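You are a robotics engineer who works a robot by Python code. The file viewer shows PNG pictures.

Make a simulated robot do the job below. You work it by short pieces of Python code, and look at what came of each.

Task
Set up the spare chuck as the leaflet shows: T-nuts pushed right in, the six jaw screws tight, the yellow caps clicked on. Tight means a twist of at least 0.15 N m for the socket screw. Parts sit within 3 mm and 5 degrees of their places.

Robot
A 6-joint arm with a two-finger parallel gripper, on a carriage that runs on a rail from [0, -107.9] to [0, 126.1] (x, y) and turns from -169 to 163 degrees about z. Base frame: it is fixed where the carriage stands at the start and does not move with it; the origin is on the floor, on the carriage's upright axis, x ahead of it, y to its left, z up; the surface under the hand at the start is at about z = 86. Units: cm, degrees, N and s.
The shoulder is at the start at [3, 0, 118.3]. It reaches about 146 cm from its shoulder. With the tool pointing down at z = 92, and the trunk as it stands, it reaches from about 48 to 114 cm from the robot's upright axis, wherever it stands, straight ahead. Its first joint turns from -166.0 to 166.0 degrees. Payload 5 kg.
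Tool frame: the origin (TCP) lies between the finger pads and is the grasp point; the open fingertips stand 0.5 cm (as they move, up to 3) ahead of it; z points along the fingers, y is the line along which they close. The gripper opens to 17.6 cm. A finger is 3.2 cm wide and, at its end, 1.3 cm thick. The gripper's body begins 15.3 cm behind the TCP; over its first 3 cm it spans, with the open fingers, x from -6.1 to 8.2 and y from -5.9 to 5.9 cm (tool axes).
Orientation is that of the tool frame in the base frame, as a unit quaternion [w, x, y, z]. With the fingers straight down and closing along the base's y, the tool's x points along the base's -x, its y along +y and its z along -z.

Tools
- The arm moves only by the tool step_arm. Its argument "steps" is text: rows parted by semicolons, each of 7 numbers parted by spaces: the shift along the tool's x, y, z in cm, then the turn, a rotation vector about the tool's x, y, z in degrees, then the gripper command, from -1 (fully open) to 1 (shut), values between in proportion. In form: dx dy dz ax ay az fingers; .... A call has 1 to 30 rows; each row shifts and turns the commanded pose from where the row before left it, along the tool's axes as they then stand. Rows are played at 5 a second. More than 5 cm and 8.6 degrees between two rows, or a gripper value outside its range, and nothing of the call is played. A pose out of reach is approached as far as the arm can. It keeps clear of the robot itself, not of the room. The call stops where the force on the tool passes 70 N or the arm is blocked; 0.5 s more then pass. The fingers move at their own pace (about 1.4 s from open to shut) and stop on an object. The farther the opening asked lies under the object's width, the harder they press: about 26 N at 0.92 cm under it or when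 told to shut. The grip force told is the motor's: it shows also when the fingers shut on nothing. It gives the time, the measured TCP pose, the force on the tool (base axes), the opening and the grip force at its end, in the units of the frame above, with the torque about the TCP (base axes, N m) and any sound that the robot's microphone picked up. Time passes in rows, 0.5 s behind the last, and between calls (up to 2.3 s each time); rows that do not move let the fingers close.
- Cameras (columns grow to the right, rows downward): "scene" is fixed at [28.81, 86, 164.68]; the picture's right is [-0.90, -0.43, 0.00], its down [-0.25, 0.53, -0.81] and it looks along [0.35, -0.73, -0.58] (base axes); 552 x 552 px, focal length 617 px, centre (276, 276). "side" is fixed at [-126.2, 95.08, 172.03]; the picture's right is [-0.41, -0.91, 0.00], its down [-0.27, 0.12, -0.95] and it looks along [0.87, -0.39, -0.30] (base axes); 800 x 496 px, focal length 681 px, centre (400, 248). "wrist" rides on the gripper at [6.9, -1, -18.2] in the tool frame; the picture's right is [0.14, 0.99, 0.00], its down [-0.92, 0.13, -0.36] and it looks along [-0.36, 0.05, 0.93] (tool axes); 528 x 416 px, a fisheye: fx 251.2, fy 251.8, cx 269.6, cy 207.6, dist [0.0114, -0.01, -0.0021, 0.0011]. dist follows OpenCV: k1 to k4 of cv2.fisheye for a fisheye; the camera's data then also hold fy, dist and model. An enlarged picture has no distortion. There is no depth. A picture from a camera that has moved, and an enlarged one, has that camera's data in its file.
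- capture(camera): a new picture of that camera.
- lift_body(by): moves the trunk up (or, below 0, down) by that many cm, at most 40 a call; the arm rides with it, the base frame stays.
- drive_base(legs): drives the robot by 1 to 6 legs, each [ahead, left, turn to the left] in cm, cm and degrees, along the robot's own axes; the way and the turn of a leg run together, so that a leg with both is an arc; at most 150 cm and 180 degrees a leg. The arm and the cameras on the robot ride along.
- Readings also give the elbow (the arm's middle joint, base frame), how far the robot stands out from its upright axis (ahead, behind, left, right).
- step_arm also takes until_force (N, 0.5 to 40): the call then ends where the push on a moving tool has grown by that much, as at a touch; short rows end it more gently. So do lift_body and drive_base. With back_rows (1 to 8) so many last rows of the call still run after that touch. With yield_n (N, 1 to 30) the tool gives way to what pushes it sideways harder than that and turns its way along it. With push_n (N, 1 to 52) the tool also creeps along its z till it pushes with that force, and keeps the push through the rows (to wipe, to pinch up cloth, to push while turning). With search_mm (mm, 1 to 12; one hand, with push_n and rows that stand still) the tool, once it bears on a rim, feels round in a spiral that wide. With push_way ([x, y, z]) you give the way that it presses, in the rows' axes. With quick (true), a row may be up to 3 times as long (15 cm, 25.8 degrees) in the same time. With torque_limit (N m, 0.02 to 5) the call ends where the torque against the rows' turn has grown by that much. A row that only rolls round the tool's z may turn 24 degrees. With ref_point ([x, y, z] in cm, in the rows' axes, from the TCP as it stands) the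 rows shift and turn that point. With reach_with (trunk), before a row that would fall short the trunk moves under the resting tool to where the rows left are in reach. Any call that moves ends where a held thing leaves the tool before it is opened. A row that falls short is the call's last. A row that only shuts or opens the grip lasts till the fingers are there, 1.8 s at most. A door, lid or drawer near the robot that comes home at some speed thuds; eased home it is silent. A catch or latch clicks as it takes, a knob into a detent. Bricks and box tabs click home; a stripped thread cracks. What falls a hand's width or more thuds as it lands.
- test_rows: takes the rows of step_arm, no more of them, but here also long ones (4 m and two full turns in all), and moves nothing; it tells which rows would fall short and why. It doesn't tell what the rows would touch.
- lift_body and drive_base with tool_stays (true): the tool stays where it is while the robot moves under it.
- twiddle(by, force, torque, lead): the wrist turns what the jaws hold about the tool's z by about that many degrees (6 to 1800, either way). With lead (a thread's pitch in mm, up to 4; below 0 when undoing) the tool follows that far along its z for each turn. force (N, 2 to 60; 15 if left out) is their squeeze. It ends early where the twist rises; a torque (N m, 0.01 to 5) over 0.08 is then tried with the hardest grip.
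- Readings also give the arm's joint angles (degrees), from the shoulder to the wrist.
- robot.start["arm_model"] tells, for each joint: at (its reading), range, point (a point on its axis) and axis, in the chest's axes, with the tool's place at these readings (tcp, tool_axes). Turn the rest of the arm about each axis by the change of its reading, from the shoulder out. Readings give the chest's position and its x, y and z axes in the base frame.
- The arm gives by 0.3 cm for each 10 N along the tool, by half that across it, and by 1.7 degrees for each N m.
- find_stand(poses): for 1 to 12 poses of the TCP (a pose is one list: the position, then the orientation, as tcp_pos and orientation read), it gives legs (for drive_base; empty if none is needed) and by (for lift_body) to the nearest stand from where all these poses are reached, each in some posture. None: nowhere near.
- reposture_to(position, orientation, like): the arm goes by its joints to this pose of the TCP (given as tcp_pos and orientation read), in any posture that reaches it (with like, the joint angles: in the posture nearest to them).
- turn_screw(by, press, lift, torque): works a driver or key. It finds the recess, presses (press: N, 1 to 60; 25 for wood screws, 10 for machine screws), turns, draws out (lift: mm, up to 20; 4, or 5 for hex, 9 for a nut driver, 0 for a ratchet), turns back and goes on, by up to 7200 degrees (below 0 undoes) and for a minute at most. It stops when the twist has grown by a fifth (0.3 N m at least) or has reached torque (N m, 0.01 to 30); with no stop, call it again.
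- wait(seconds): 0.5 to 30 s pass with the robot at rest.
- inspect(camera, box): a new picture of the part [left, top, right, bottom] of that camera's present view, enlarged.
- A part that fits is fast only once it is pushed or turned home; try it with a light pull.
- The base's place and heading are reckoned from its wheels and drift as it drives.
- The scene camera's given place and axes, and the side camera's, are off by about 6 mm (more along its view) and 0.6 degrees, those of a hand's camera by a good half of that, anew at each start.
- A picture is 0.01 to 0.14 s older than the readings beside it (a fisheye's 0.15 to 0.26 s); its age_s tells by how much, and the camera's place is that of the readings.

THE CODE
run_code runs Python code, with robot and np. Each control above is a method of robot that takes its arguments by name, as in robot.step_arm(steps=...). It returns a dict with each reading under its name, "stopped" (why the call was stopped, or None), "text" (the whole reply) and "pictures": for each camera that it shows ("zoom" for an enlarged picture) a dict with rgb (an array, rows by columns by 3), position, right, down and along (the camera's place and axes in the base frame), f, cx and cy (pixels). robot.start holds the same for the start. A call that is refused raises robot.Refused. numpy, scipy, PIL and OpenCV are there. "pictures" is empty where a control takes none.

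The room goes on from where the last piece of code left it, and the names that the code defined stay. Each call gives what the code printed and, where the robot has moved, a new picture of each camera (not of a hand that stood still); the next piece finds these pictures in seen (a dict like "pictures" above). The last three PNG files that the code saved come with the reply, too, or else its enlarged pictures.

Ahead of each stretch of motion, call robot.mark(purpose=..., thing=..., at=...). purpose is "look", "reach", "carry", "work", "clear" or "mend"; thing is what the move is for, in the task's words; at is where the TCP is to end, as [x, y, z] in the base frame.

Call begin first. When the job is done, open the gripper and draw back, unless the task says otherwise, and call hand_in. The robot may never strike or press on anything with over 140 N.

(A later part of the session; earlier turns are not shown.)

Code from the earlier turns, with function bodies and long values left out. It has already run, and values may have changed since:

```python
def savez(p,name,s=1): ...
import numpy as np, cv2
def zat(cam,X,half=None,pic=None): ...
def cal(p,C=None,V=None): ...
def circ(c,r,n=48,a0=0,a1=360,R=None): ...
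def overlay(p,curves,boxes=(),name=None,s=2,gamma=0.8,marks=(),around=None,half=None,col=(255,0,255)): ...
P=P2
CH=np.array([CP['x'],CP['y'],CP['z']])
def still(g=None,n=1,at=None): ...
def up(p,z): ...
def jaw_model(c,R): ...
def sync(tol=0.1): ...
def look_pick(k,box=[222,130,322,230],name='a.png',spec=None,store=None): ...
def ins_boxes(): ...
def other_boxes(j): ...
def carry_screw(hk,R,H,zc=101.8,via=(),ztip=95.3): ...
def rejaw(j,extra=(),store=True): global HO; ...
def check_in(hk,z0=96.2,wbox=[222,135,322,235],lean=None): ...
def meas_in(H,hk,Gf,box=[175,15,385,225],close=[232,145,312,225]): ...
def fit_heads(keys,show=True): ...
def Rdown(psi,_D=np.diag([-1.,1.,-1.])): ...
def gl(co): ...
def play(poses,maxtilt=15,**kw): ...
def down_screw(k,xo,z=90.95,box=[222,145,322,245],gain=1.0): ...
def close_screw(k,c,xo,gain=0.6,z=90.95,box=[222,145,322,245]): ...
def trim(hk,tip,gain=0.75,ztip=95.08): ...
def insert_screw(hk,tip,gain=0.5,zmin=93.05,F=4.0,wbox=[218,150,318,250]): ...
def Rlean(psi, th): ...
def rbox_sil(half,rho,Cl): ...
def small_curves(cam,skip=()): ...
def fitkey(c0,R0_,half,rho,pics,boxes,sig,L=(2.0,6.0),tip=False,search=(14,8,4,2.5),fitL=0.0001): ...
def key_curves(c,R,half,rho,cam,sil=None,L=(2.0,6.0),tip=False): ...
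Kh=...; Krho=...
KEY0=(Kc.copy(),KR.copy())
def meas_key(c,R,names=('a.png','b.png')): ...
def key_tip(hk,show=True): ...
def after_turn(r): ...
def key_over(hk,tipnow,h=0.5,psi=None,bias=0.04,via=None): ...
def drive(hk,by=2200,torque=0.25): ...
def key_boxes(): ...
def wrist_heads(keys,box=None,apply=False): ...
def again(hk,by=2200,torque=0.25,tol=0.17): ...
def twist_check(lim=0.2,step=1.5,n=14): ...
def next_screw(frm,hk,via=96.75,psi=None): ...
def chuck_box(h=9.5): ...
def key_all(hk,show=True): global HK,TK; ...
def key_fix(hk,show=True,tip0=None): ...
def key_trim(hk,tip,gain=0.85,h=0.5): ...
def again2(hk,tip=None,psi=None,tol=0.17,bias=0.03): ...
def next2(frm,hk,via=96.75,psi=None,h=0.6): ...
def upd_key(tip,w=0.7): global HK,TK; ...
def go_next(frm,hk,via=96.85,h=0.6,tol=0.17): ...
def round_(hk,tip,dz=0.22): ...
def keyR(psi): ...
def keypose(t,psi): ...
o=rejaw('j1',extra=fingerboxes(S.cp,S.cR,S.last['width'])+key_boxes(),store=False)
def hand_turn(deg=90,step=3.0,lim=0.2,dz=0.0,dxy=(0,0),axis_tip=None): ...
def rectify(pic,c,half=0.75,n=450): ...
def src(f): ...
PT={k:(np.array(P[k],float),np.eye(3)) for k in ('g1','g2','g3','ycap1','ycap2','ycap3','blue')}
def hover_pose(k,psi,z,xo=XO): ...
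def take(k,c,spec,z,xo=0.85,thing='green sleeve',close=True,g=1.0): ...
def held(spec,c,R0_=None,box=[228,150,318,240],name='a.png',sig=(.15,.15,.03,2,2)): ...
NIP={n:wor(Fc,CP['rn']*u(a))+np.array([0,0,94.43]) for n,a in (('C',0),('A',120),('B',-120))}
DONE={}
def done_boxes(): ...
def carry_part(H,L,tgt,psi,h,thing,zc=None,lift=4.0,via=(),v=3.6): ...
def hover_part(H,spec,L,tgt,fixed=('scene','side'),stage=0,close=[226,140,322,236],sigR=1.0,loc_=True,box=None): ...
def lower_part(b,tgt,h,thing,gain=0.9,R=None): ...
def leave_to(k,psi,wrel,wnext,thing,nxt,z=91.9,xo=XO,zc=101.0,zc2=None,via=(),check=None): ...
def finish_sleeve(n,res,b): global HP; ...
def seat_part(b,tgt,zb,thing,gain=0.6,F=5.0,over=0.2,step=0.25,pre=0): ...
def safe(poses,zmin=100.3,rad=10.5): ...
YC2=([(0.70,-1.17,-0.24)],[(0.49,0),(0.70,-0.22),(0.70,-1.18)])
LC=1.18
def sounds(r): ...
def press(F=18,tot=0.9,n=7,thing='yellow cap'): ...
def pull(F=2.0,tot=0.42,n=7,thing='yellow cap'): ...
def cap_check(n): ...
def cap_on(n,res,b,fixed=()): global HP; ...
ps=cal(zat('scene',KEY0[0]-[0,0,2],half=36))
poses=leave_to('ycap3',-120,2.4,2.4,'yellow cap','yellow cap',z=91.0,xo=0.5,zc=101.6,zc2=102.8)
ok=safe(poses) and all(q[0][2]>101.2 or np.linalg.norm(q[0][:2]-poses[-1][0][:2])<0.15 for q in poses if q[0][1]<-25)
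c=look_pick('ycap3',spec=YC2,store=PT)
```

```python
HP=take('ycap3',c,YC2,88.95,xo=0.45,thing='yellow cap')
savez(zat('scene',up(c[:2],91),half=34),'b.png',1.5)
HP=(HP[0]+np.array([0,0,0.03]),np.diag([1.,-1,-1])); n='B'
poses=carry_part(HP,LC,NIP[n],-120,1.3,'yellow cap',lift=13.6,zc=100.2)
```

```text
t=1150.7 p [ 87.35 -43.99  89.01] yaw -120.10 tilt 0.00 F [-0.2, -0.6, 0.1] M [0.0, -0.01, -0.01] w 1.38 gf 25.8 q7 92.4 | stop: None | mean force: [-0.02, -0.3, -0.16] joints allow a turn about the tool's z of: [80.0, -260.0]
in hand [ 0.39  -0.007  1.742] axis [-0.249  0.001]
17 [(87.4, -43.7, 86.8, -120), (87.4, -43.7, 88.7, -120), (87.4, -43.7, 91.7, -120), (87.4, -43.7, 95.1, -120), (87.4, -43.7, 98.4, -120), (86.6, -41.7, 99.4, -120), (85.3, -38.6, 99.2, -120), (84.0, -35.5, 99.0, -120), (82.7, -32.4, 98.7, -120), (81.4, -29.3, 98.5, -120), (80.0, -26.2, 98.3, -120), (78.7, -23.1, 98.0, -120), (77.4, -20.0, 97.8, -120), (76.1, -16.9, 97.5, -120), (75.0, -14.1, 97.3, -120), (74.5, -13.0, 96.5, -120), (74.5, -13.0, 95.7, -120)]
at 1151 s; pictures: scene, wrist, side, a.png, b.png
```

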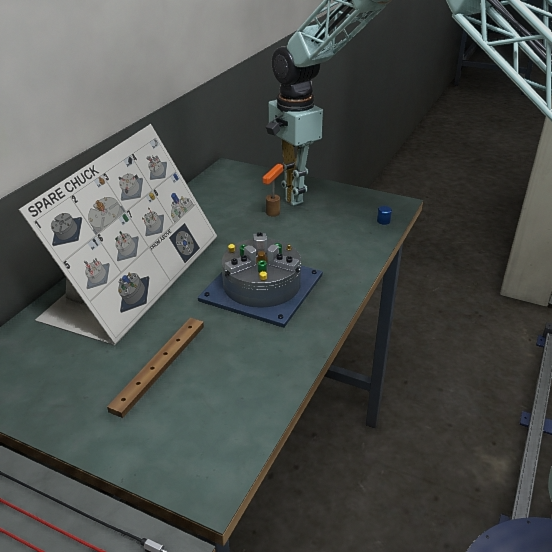

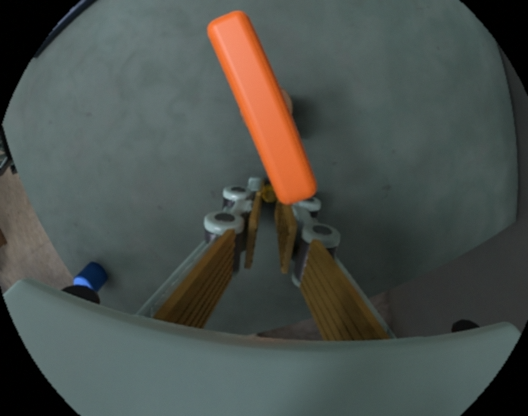

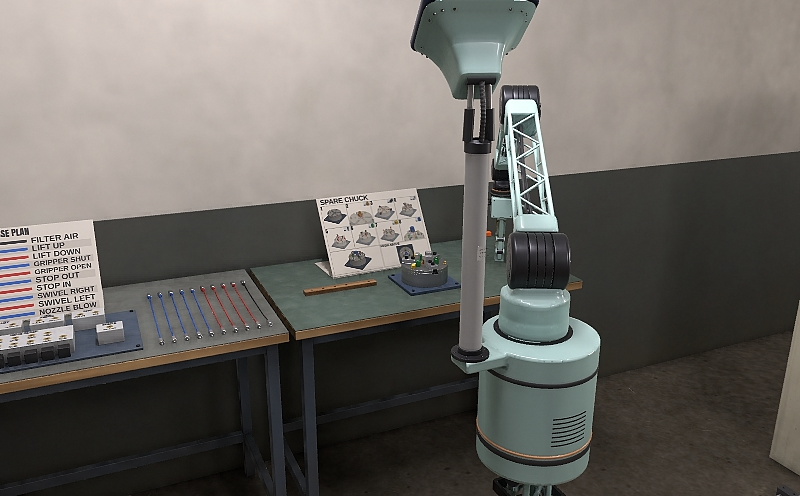

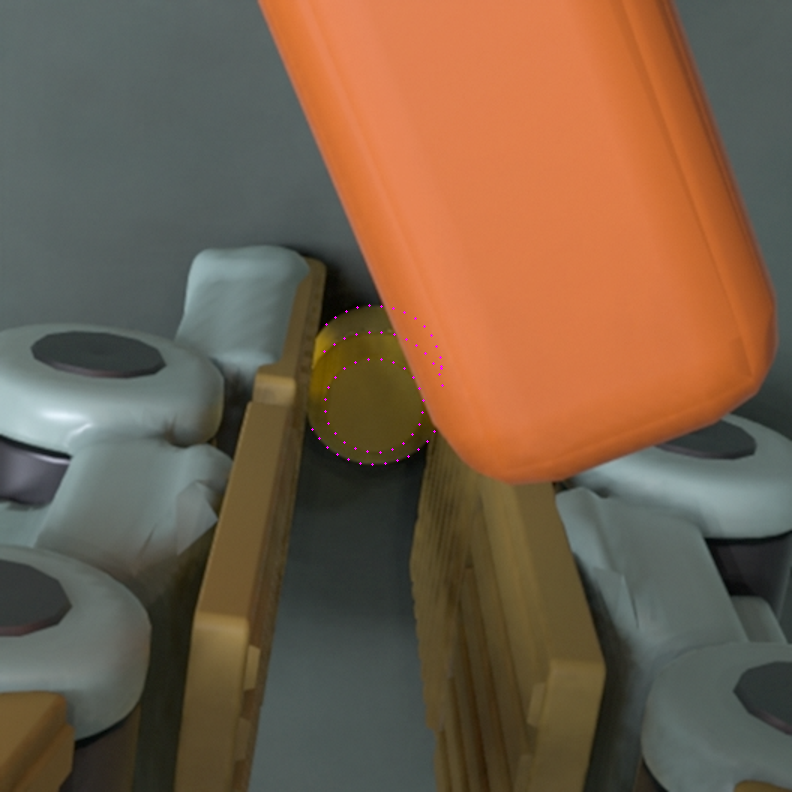

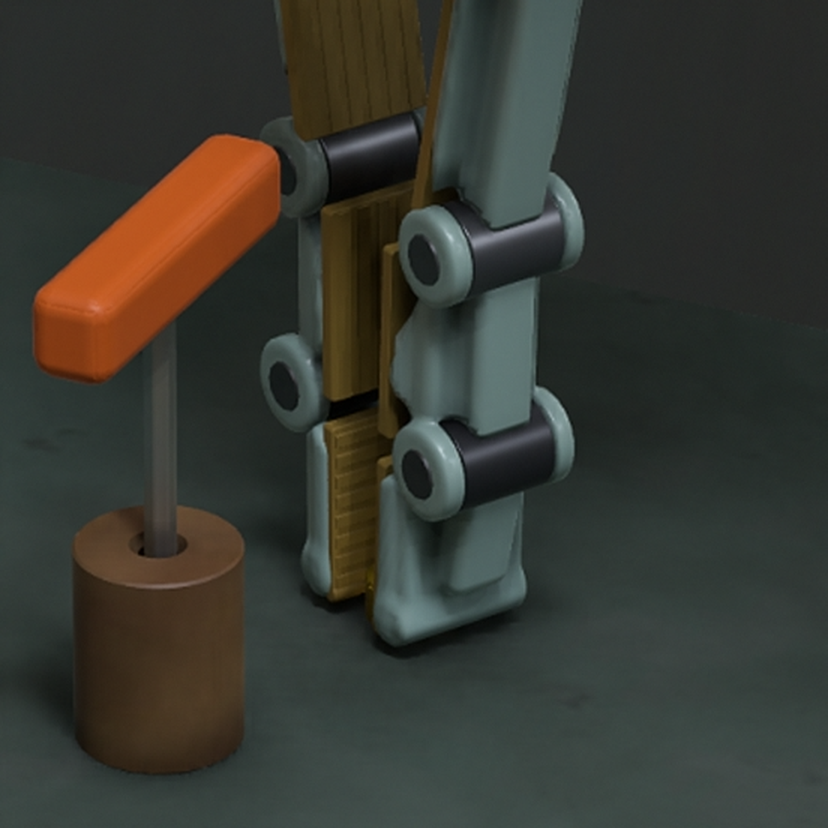

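```python
r=play(poses+still(n=3,at=poses[-1])); sync()
res,b,bw=hover_part(HP,YC2,LC,NIP[n],fixed=())
```

```text
t=1154.8 p [ 74.43 -13.3   98.84] yaw -120.10 tilt 0.11 F [-0.4, -0.2, -0.4] M [-0.03, -0.02, 0.02] w 1.38 gf 25.4 q7 109.4 | stop: None | mean force: [-0.01, 0.04, -0.22] joints allow a turn about the tool's z of: [60.0, -280.0]
fit n=560 inl=0.69 med=0.49px x [ 0.227  0.04   0.085  0.032  0.056 -0.023] sd [0.011 0.012 0.006 0.029 0.028 0.015]
pose [ 74.543 -13.338  98.768] was [ 74.316 -13.378  98.682] off to reading [ 0.113 -0.038 -0.072] yaw -120.03 tilt [-0.028  0.101]
in hand [ 0.377 -0.032  1.819] lean [-0.674  0.416] | bottom-target: wrist [0.216 0.051 1.377] all [0.212 0.035 1.339]
at 1155 s; pictures: scene, wrist, side, a.png, b.png, c.png
```

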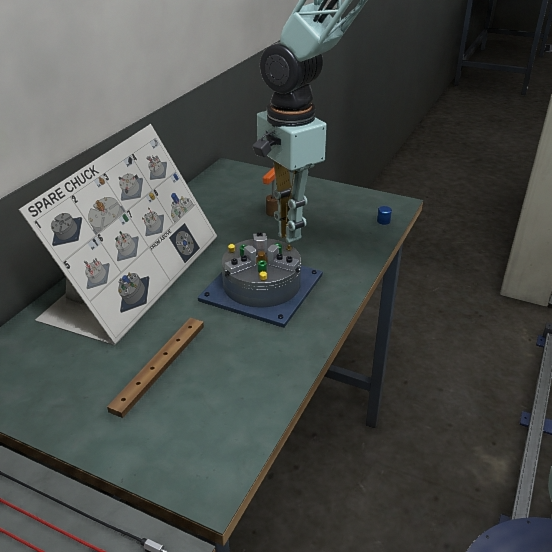

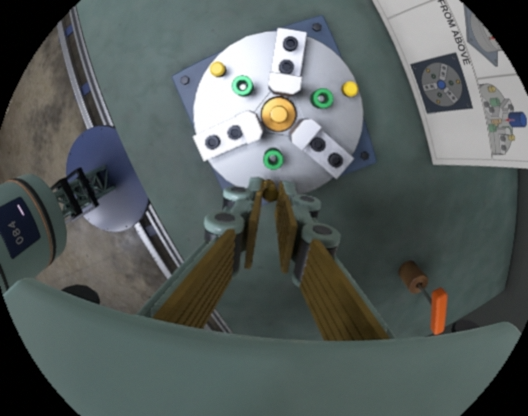

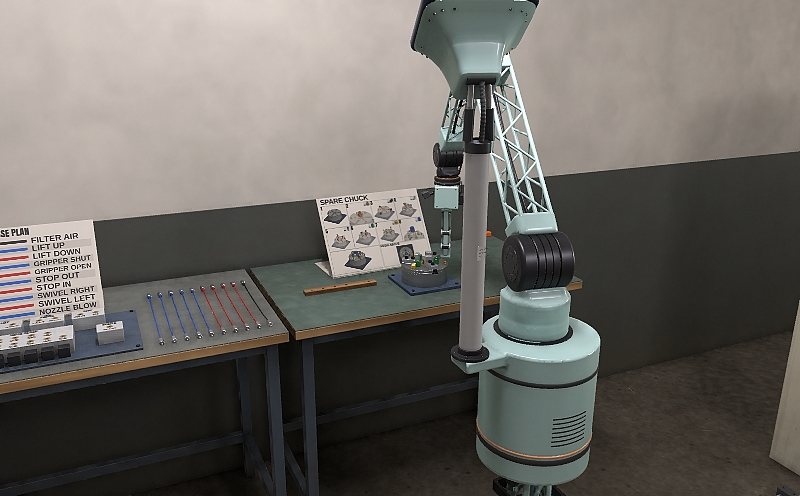

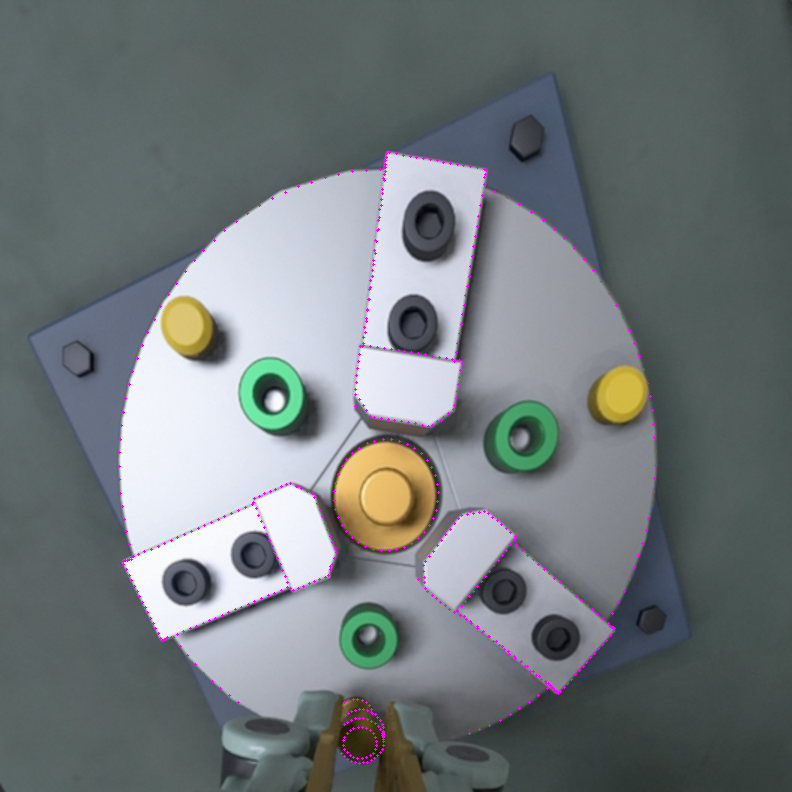

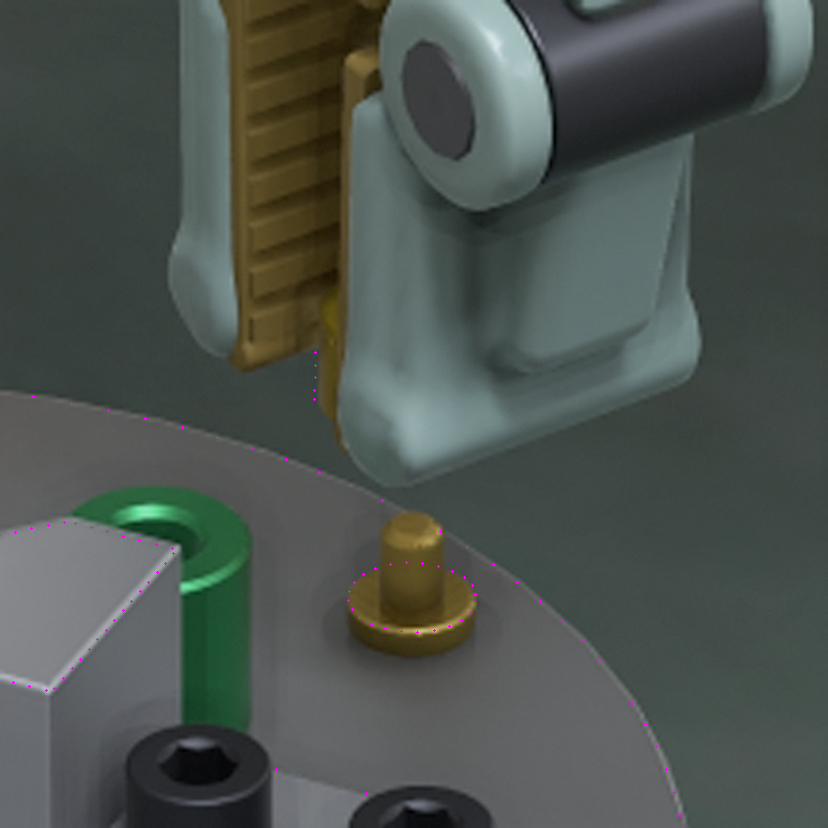

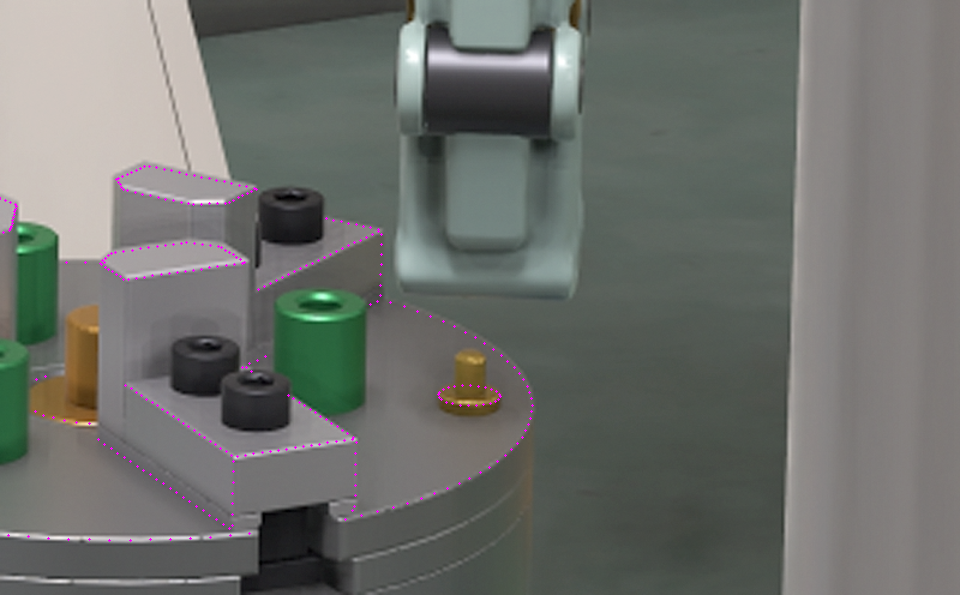

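```python
r,res,b=cap_on('B',res,b-np.array([0.02,0.01,0]),fixed=('scene',))
```

```text
t=1155.7 p [ 74.32 -13.32  97.81] yaw -120.10 tilt 0.00 F [0.3, 0.0, -0.2] M [0.0, 0.01, -0.04] w 1.38 gf 25.3 q7 109.4 | stop: None | mean force: [0.16, -0.12, -0.51] joints allow a turn about the tool's z of: [60.0, -280.0]
fit n=536 inl=0.72 med=0.48px x [-0.073  0.04   0.056  0.043  0.083  0.097] sd [0.011 0.011 0.006 0.029 0.028 0.016]
pose [ 74.336 -13.316  97.835] was [ 74.408 -13.355  97.779] off to reading [0.016 0.004 0.025] yaw -120.14 tilt [-0.007  0.085]
in hand [ 0.379 -0.023  1.821] lean [-0.238  0.131] | bottom-target: wrist [0.004 0.062 0.403] all [0.005 0.059 0.405]
t=1157.6 p [ 74.32 -13.33  96.87] yaw -120.10 tilt 0.00 F [-0.4, 0.4, 0.9] M [0.01, 0.0, 0.04] w 1.38 gf 25.6 q7 109.3 | stop: stopped in row 7: the force on the tool changed by as much as was asked; the commanded pose now lies on the row's line, as far along as the tool got | joints allow a turn about the tool's z of: [60.0, -280.0] stopped in row 7: the force on the tool changed by as much as was asked; the commanded pose now lies on the row's line, as far along as the tool got
  now at [ 74.333 -13.352  96.895]
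down 0.9399999999999977 bottom z 93.89403232983739
[]
at 1158 s; pictures: scene, wrist, side, b.png, c.png, a.png
```

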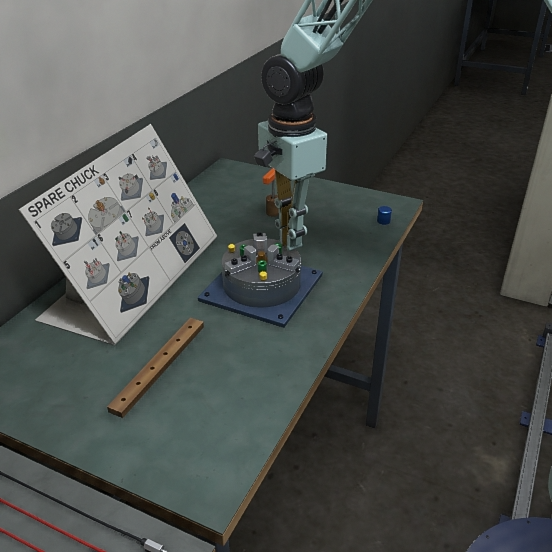

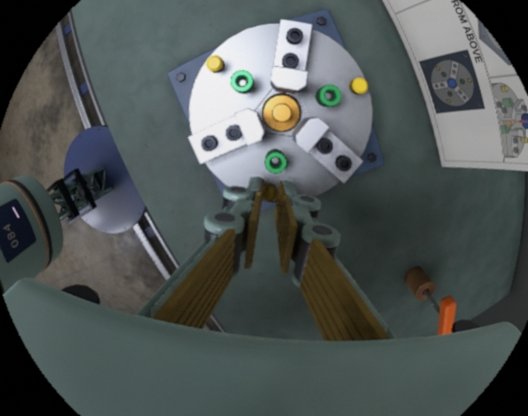

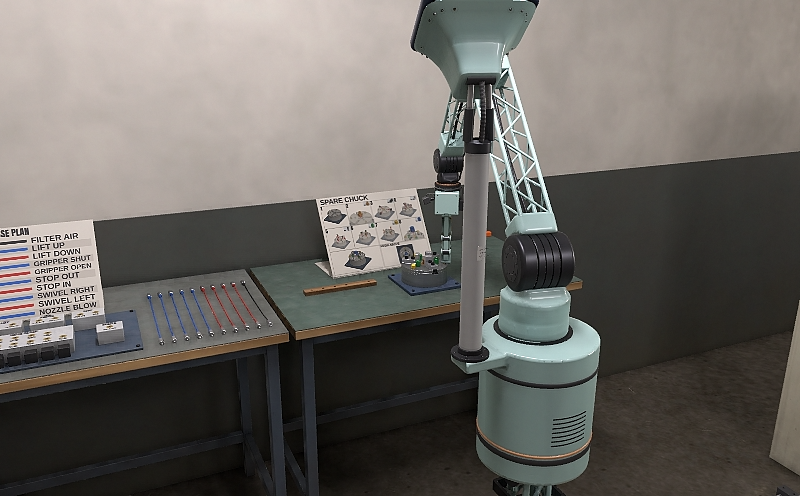

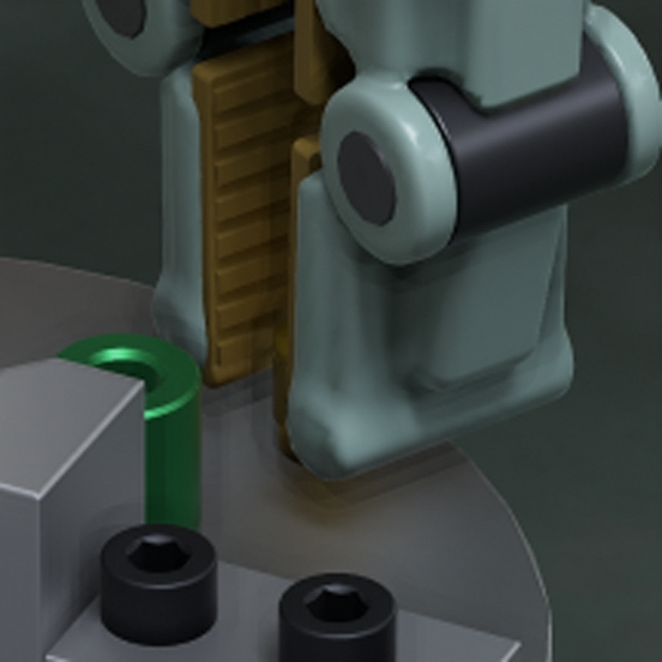

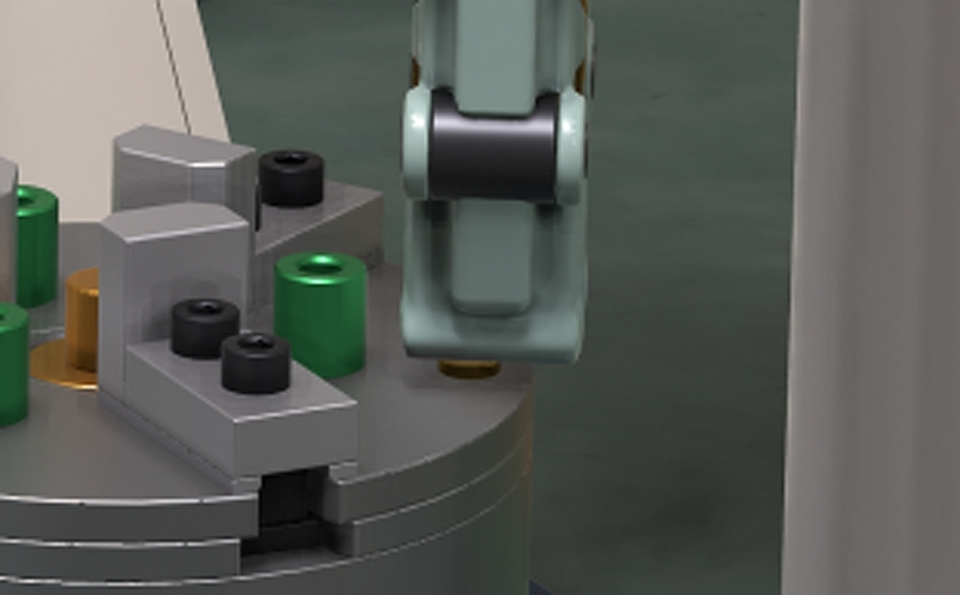

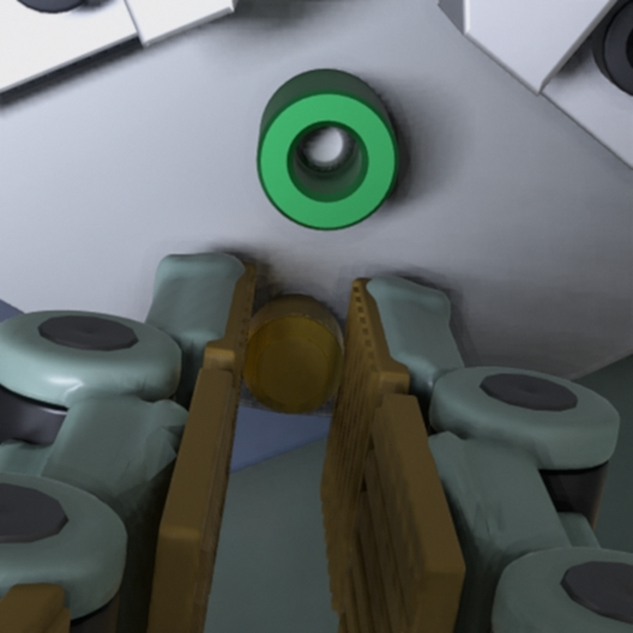

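```python
r=press(F=17,tot=1.15,n=8)
if sounds(r) and r['stopped'] is not None and abs(r['wrist_force'][2])<3:
    r=pull(F=2.5)
```

```text
t=1159.7 p [ 74.26 -13.39  96.82] yaw -120.15 tilt 0.26 F [-0.4, 0.7, 1.6] M [-0.02, -0.04, -0.01] w 1.38 gf 25.0 q7 109.0 | stop: stopped in row 8: the force on the tool changed by as much as was asked; the commanded pose now lies on the row's line, as far along as the tool got | joints allow a turn about the tool's z of: [60.0, -280.0] heard: snap stopped in row 8: the force on the tool changed by as much as was asked; the commanded pose now lies on the row's line, as far along as the tool got
  now at [ 74.333 -13.352  96.72 ]
moved 0.05000000000001137 sounds ['heard: snap']
t=1160.7 p [ 74.26 -13.38  96.82] yaw -120.15 tilt 0.16 F [0.4, 2.3, -0.6] M [-0.01, -0.17, 0.02] w 1.38 gf 25.7 q7 109.3 | stop: stopped in row 3: the force on the tool changed by as much as was asked; the commanded pose now lies on the row's line, as far along as the tool got | joints allow a turn about the tool's z of: [60.0, -280.0] stopped in row 3: the force on the tool changed by as much as was asked; the commanded pose now lies on the row's line, as far along as the tool got
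  now at [ 74.333 -13.352  96.72 ]
rose 0.0 sounds []
at 1161 s; pictures: scene, wrist, side
```

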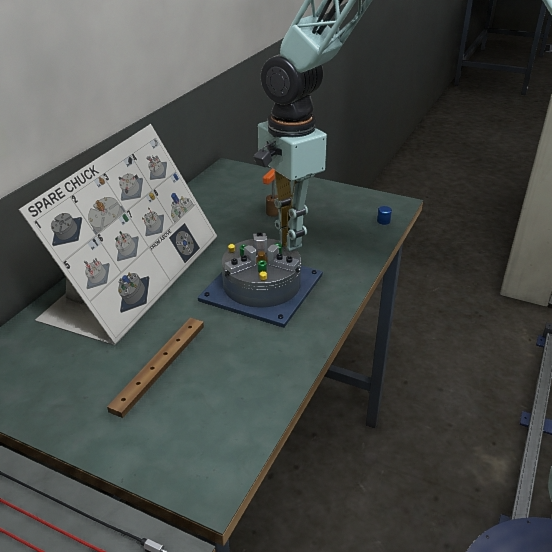

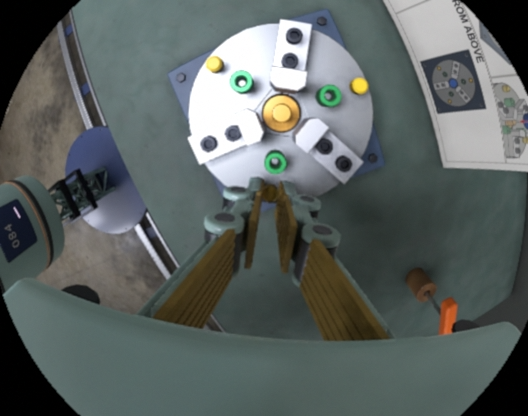

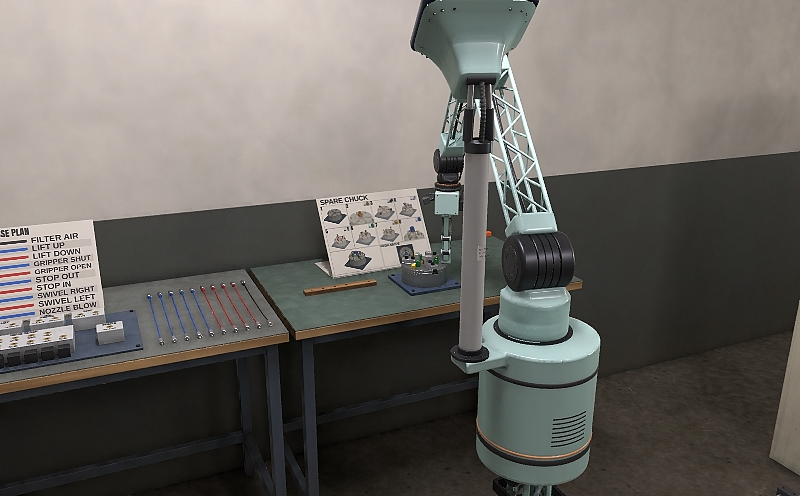

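```python
DONE['yB']=(YC2,up(NIP['B'][:2],93.7+LC))
pic=cal(zat('scene',np.array(P['blue'])-[0,0,1.7],half=14))
cb=np.array(P['blue']); overlay(pic,[circ(cb+[0,0,z],r_,64) for z,r_ in ((0,1.52),(-0.08,1.61),(-3.4,1.61))],[],name='c.png',s=2)
BL=([(1.605,-3.35,-0.12)],[(1.53,0),(1.605,-3.4)]); LB=3.46
poses=leave_to('blue',-120,2.4,4.4,'yellow cap','blue piece',z=93.6,xo=0.0,zc=100.6,zc2=97.5)
ok=safe(poses,zmin=99.8); print(ok)
if ok:
    r=play(poses+still(n=3,at=poses[-1])); sync()
    c=look_pick('blue',spec=BL,store=PT,box=[215,135,325,245])
    savez(zat('scene',up(CH[:2],95),half=42),'b.png',1.5)
```

```text
t=1161.5 p [ 74.26 -13.53  96.76] yaw -120.25 tilt 0.34 F [0.3, 0.1, 0.7] M [0.03, 0.01, 0.0] w 2.39 gf 0.1 q7 109.0 | stop: None | mean force: [-0.11, 0.57, 0.01] joints allow a turn about the tool's z of: [60.0, -280.0]
15 [(74.3, -13.6, 97.5, -120), (74.3, -13.6, 99.4, -120), (73.7, -15.3, 100.4, -120), (72.6, -18.4, 100.1, -120), (71.5, -21.5, 99.8, -120), (70.4, -24.7, 99.5, -120), (69.3, -27.8, 99.2, -120), (68.1, -30.9, 98.9, -120), (67.0, -34.1, 98.6, -120), (65.9, -37.2, 98.3, -120), (64.8, -40.3, 98.0, -120), (63.7, -43.5, 97.7, -120), (63.1, -45.1, 96.2, -120), (63.1, -45.1, 94.4, -120), (63.1, -45.1, 93.6, -120)]
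True
t=1165.2 p [ 63.01 -44.88  93.56] yaw -120.00 tilt 0.26 F [0.1, 0.6, 0.7] M [0.02, -0.03, 0.01] w 4.4 gf 0.1 q7 83.6 | stop: None | mean force: [-0.2, 0.3, -0.24] joints allow a turn about the tool's z of: [90.0, -250.0]
fit n=106 inl=0.87 med=0.19px x [-0.172 -0.103  0.007  0.    -0.001] sd [0.002 0.003 0.009 0.01  0.01 ]
cyl at [ 62.969 -45.187  89.5  ] axis lean [-0.001 -0.   ]
in hand [-0.162  0.035  4.01 ]
at 1165 s; pictures: scene, wrist, side, c.png, a.png, b.png
```

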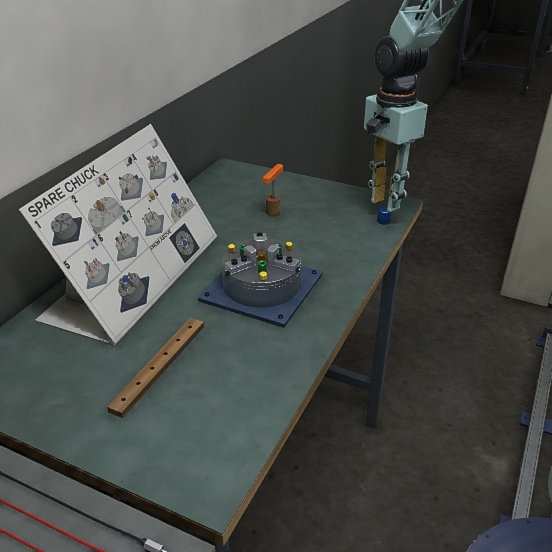

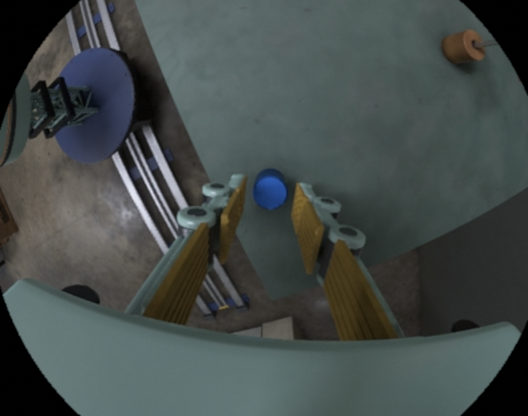

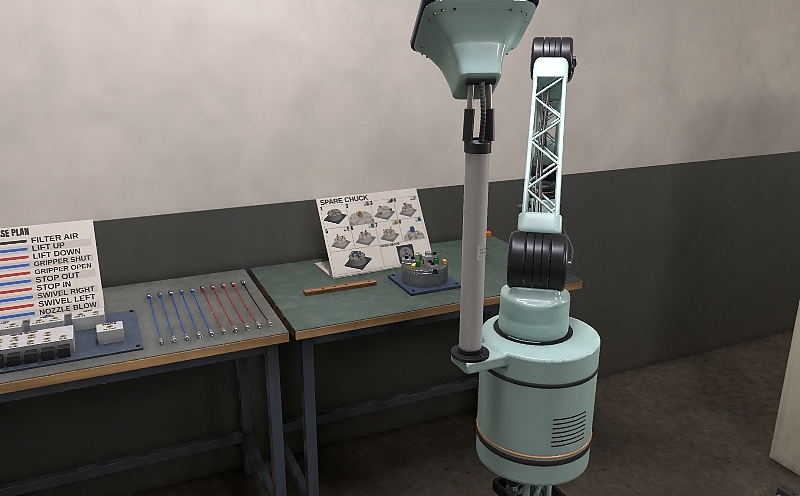

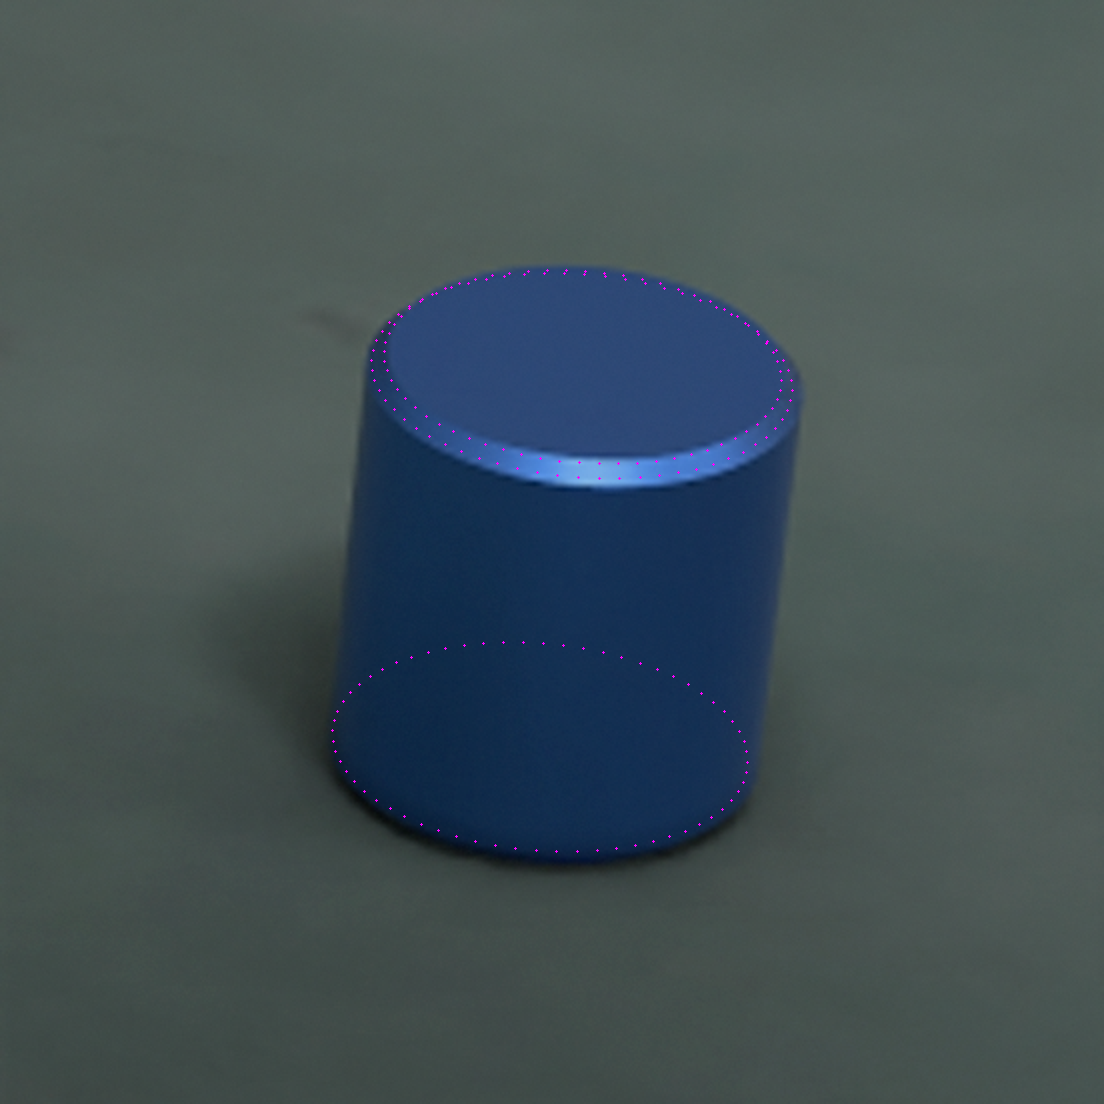

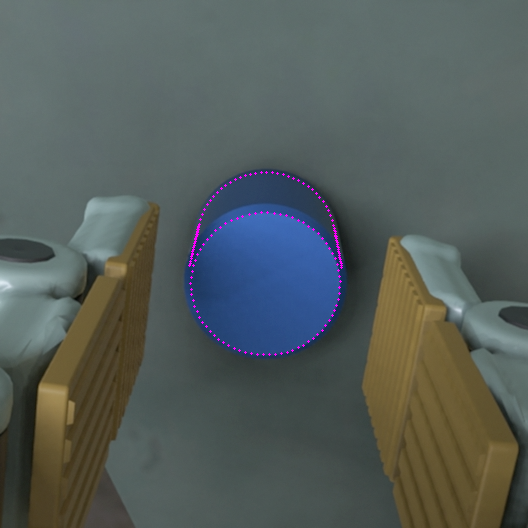

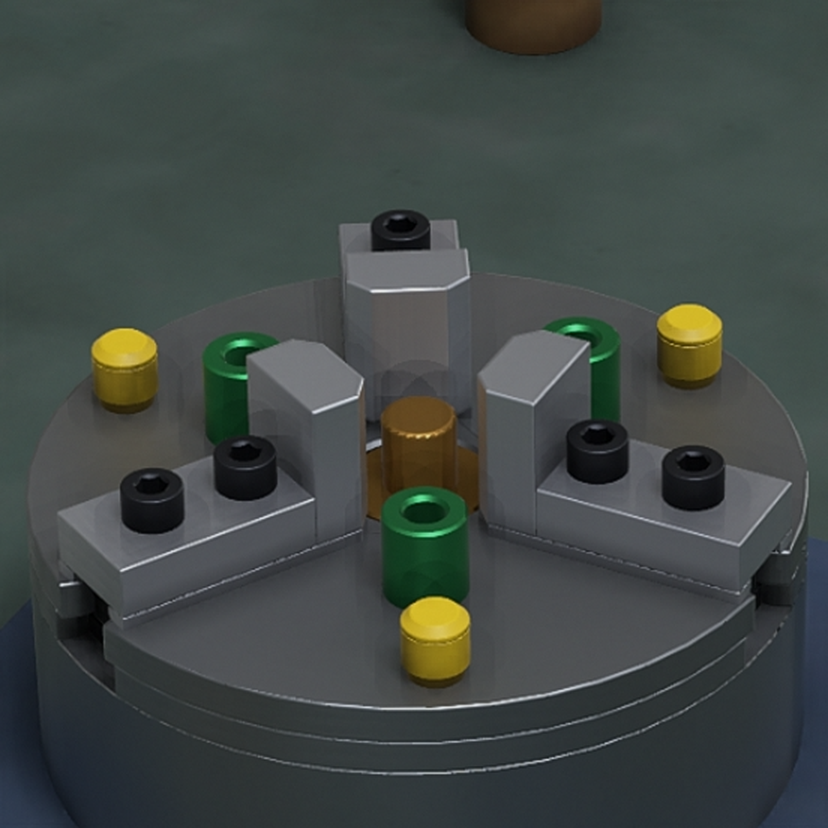

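```python
BL=([(1.66,-3.4,-0.15)],[(1.52,0),(1.66,-0.15),(1.66,-3.4)]); LB=3.55
HP=take('blue',c,BL,91.3,xo=0.0,thing='blue piece')
HP=held(BL,c+np.array([0,0,0.05]),box=[215,140,325,250],sig=(.15,.15,.1,1,1))
savez(zat('scene',up(c[:2],88.5),half=18),'b.png',1.5)
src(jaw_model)
```

```text
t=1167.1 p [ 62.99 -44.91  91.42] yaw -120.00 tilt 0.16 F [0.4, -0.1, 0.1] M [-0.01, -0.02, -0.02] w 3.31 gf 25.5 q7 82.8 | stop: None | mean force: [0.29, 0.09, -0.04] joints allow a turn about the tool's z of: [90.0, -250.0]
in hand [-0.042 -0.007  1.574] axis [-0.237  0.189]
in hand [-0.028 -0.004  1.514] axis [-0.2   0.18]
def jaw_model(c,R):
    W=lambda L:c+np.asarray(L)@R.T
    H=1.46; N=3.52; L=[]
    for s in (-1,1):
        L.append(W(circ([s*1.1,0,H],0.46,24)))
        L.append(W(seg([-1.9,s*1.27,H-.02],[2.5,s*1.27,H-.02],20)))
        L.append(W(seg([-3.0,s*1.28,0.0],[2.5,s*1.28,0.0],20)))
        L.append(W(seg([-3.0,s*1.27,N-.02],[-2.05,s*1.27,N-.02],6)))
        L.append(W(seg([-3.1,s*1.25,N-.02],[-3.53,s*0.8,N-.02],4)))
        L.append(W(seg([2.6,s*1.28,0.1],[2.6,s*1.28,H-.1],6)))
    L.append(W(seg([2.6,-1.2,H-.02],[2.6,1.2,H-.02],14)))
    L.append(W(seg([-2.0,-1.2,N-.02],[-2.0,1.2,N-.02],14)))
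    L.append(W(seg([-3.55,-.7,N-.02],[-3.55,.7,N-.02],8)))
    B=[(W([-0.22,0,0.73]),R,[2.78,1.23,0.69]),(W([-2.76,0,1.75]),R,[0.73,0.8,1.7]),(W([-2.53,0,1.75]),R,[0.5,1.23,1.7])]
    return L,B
at 1167 s; pictures: scene, wrist, side, a.png, b.png
```

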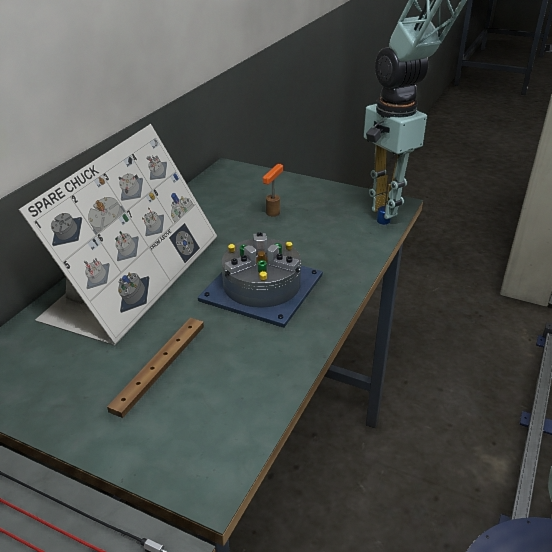

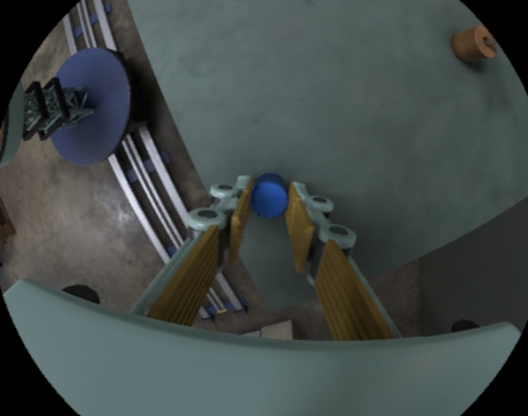

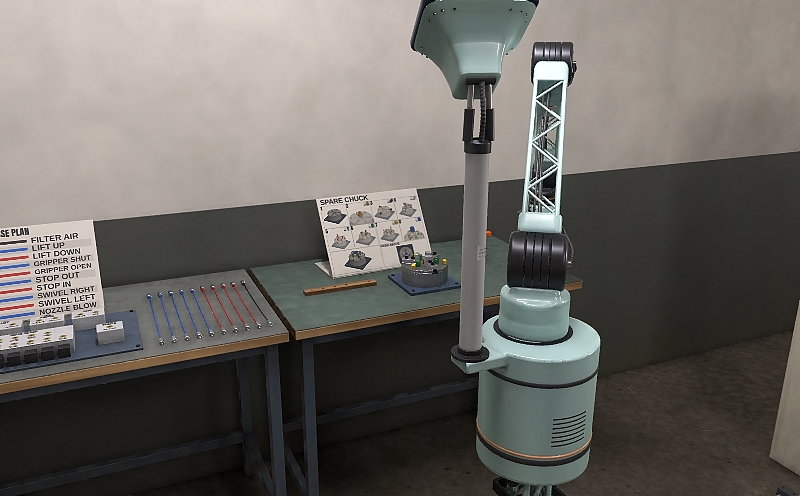

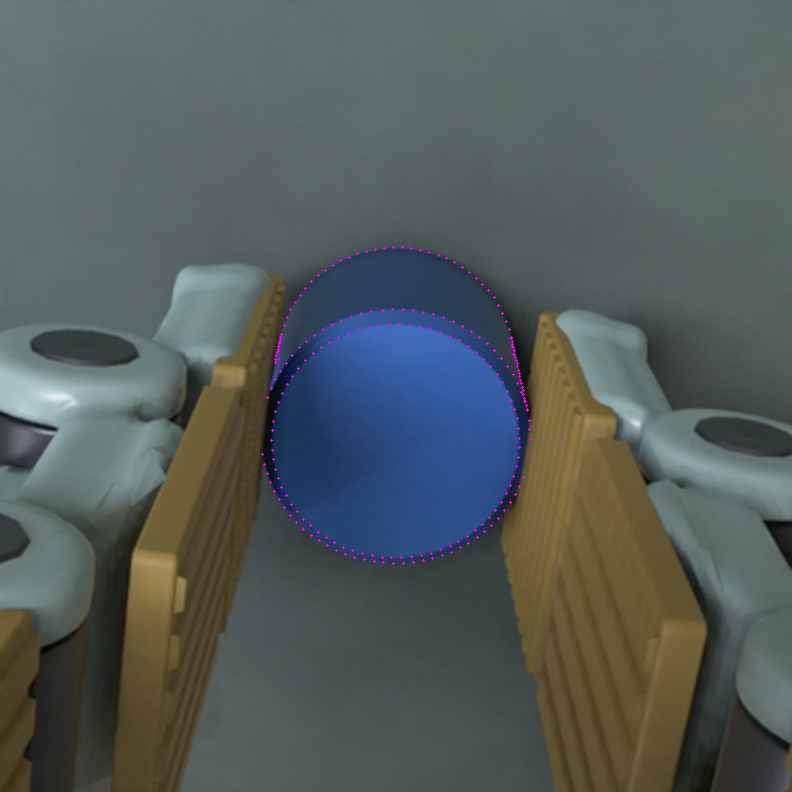

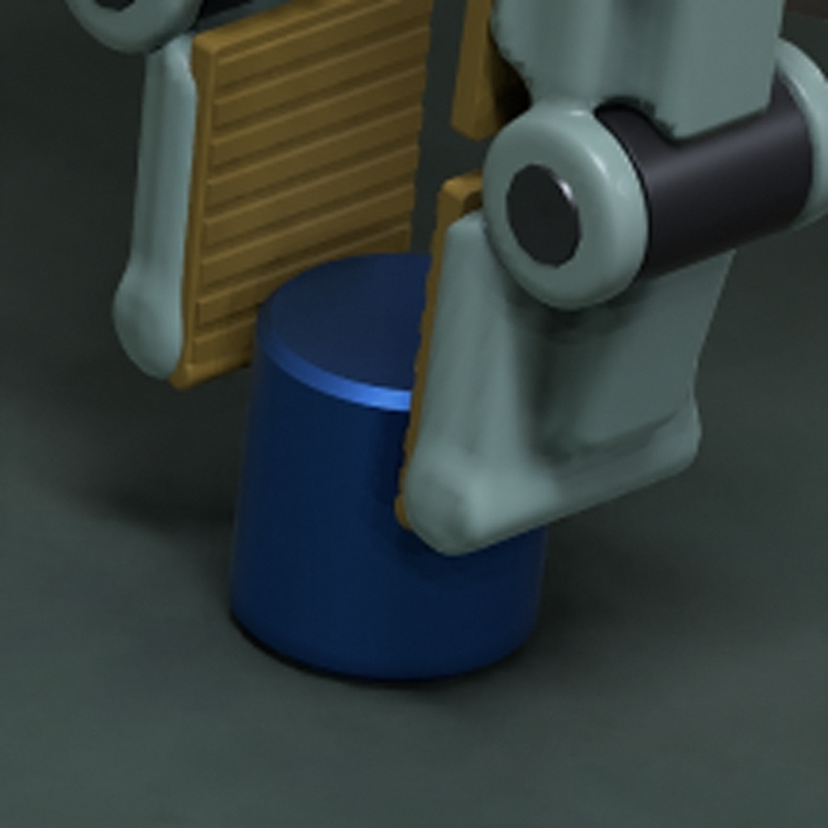

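```python
HP=(np.array([-0.03,0.0,1.72]),np.diag([1.,-1,-1]))
BT=np.array([CH[0]-0.04,CH[1],96.93])
poses=carry_part(HP,LB,BT,-120,1.0,'blue piece',lift=4.0,via=[(np.array([73.5,-18.5,103.7]),None,None)],zc=104.2)
lowest=min((q[0]+q[1]@HP[0])[2]-LB for q in poses[:-2] if np.linalg.norm(q[0][:2]-CH[:2])<11.5); print(lowest)
assert lowest>97.8
r=play(poses+still(n=3,at=poses[-1])); sync()
res,b,bw=hover_part(HP,BL,LB,BT,close=[215,140,325,250],box=[160,70,380,290])
```

```text
16 [(63.0, -45.1, 86.9, -120), (63.0, -45.1, 88.8, -120), (63.7, -43.3, 90.6, -120), (64.9, -40.2, 91.6, -120), (66.2, -37.0, 92.6, -120), (67.4, -33.9, 93.6, -120), (68.6, -30.7, 94.6, -120), (69.9, -27.6, 95.6, -120), (71.1, -24.5, 96.6, -120), (72.4, -21.3, 97.5, -120), (73.6, -18.1, 98.4, -120), (74.9, -14.9, 98.6, -120), (76.2, -11.6, 98.7, -120), (77.3, -8.7, 98.9, -120), (77.9, -7.1, 98.6, -120), (78.0, -7.0, 97.9, -120)]
98.58781034586089
t=1171.0 p [ 78.14  -7.17 103.25] yaw -120.00 tilt 0.11 F [0.0, 0.4, -0.4] M [0.0, 0.01, -0.01] w 3.31 gf 25.4 q7 114.7 | stop: None | mean force: [0.01, 0.17, -1.11] joints allow a turn about the tool's z of: [50.0, -280.0]
fit n=359 inl=0.79 med=0.35px x [ 0.029  0.091 -0.059 -0.011  0.086  0.059] sd [0.016 0.015 0.011 0.03  0.033 0.027]
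pose [ 78.079  -7.129 103.141] was [ 78.05  -7.22 103.2 ] off to reading [-0.061  0.041 -0.109] yaw -120.06 tilt [-0.089  0.004]
in hand [-0.134  0.005  1.718] lean [ 0.938 -0.315] | bottom-target: wrist [ 0.059 -0.214  1.065] all [ 0.002 -0.26   0.943]
at 1171 s; pictures: scene, wrist, side, a.png, b.png, c.png
```

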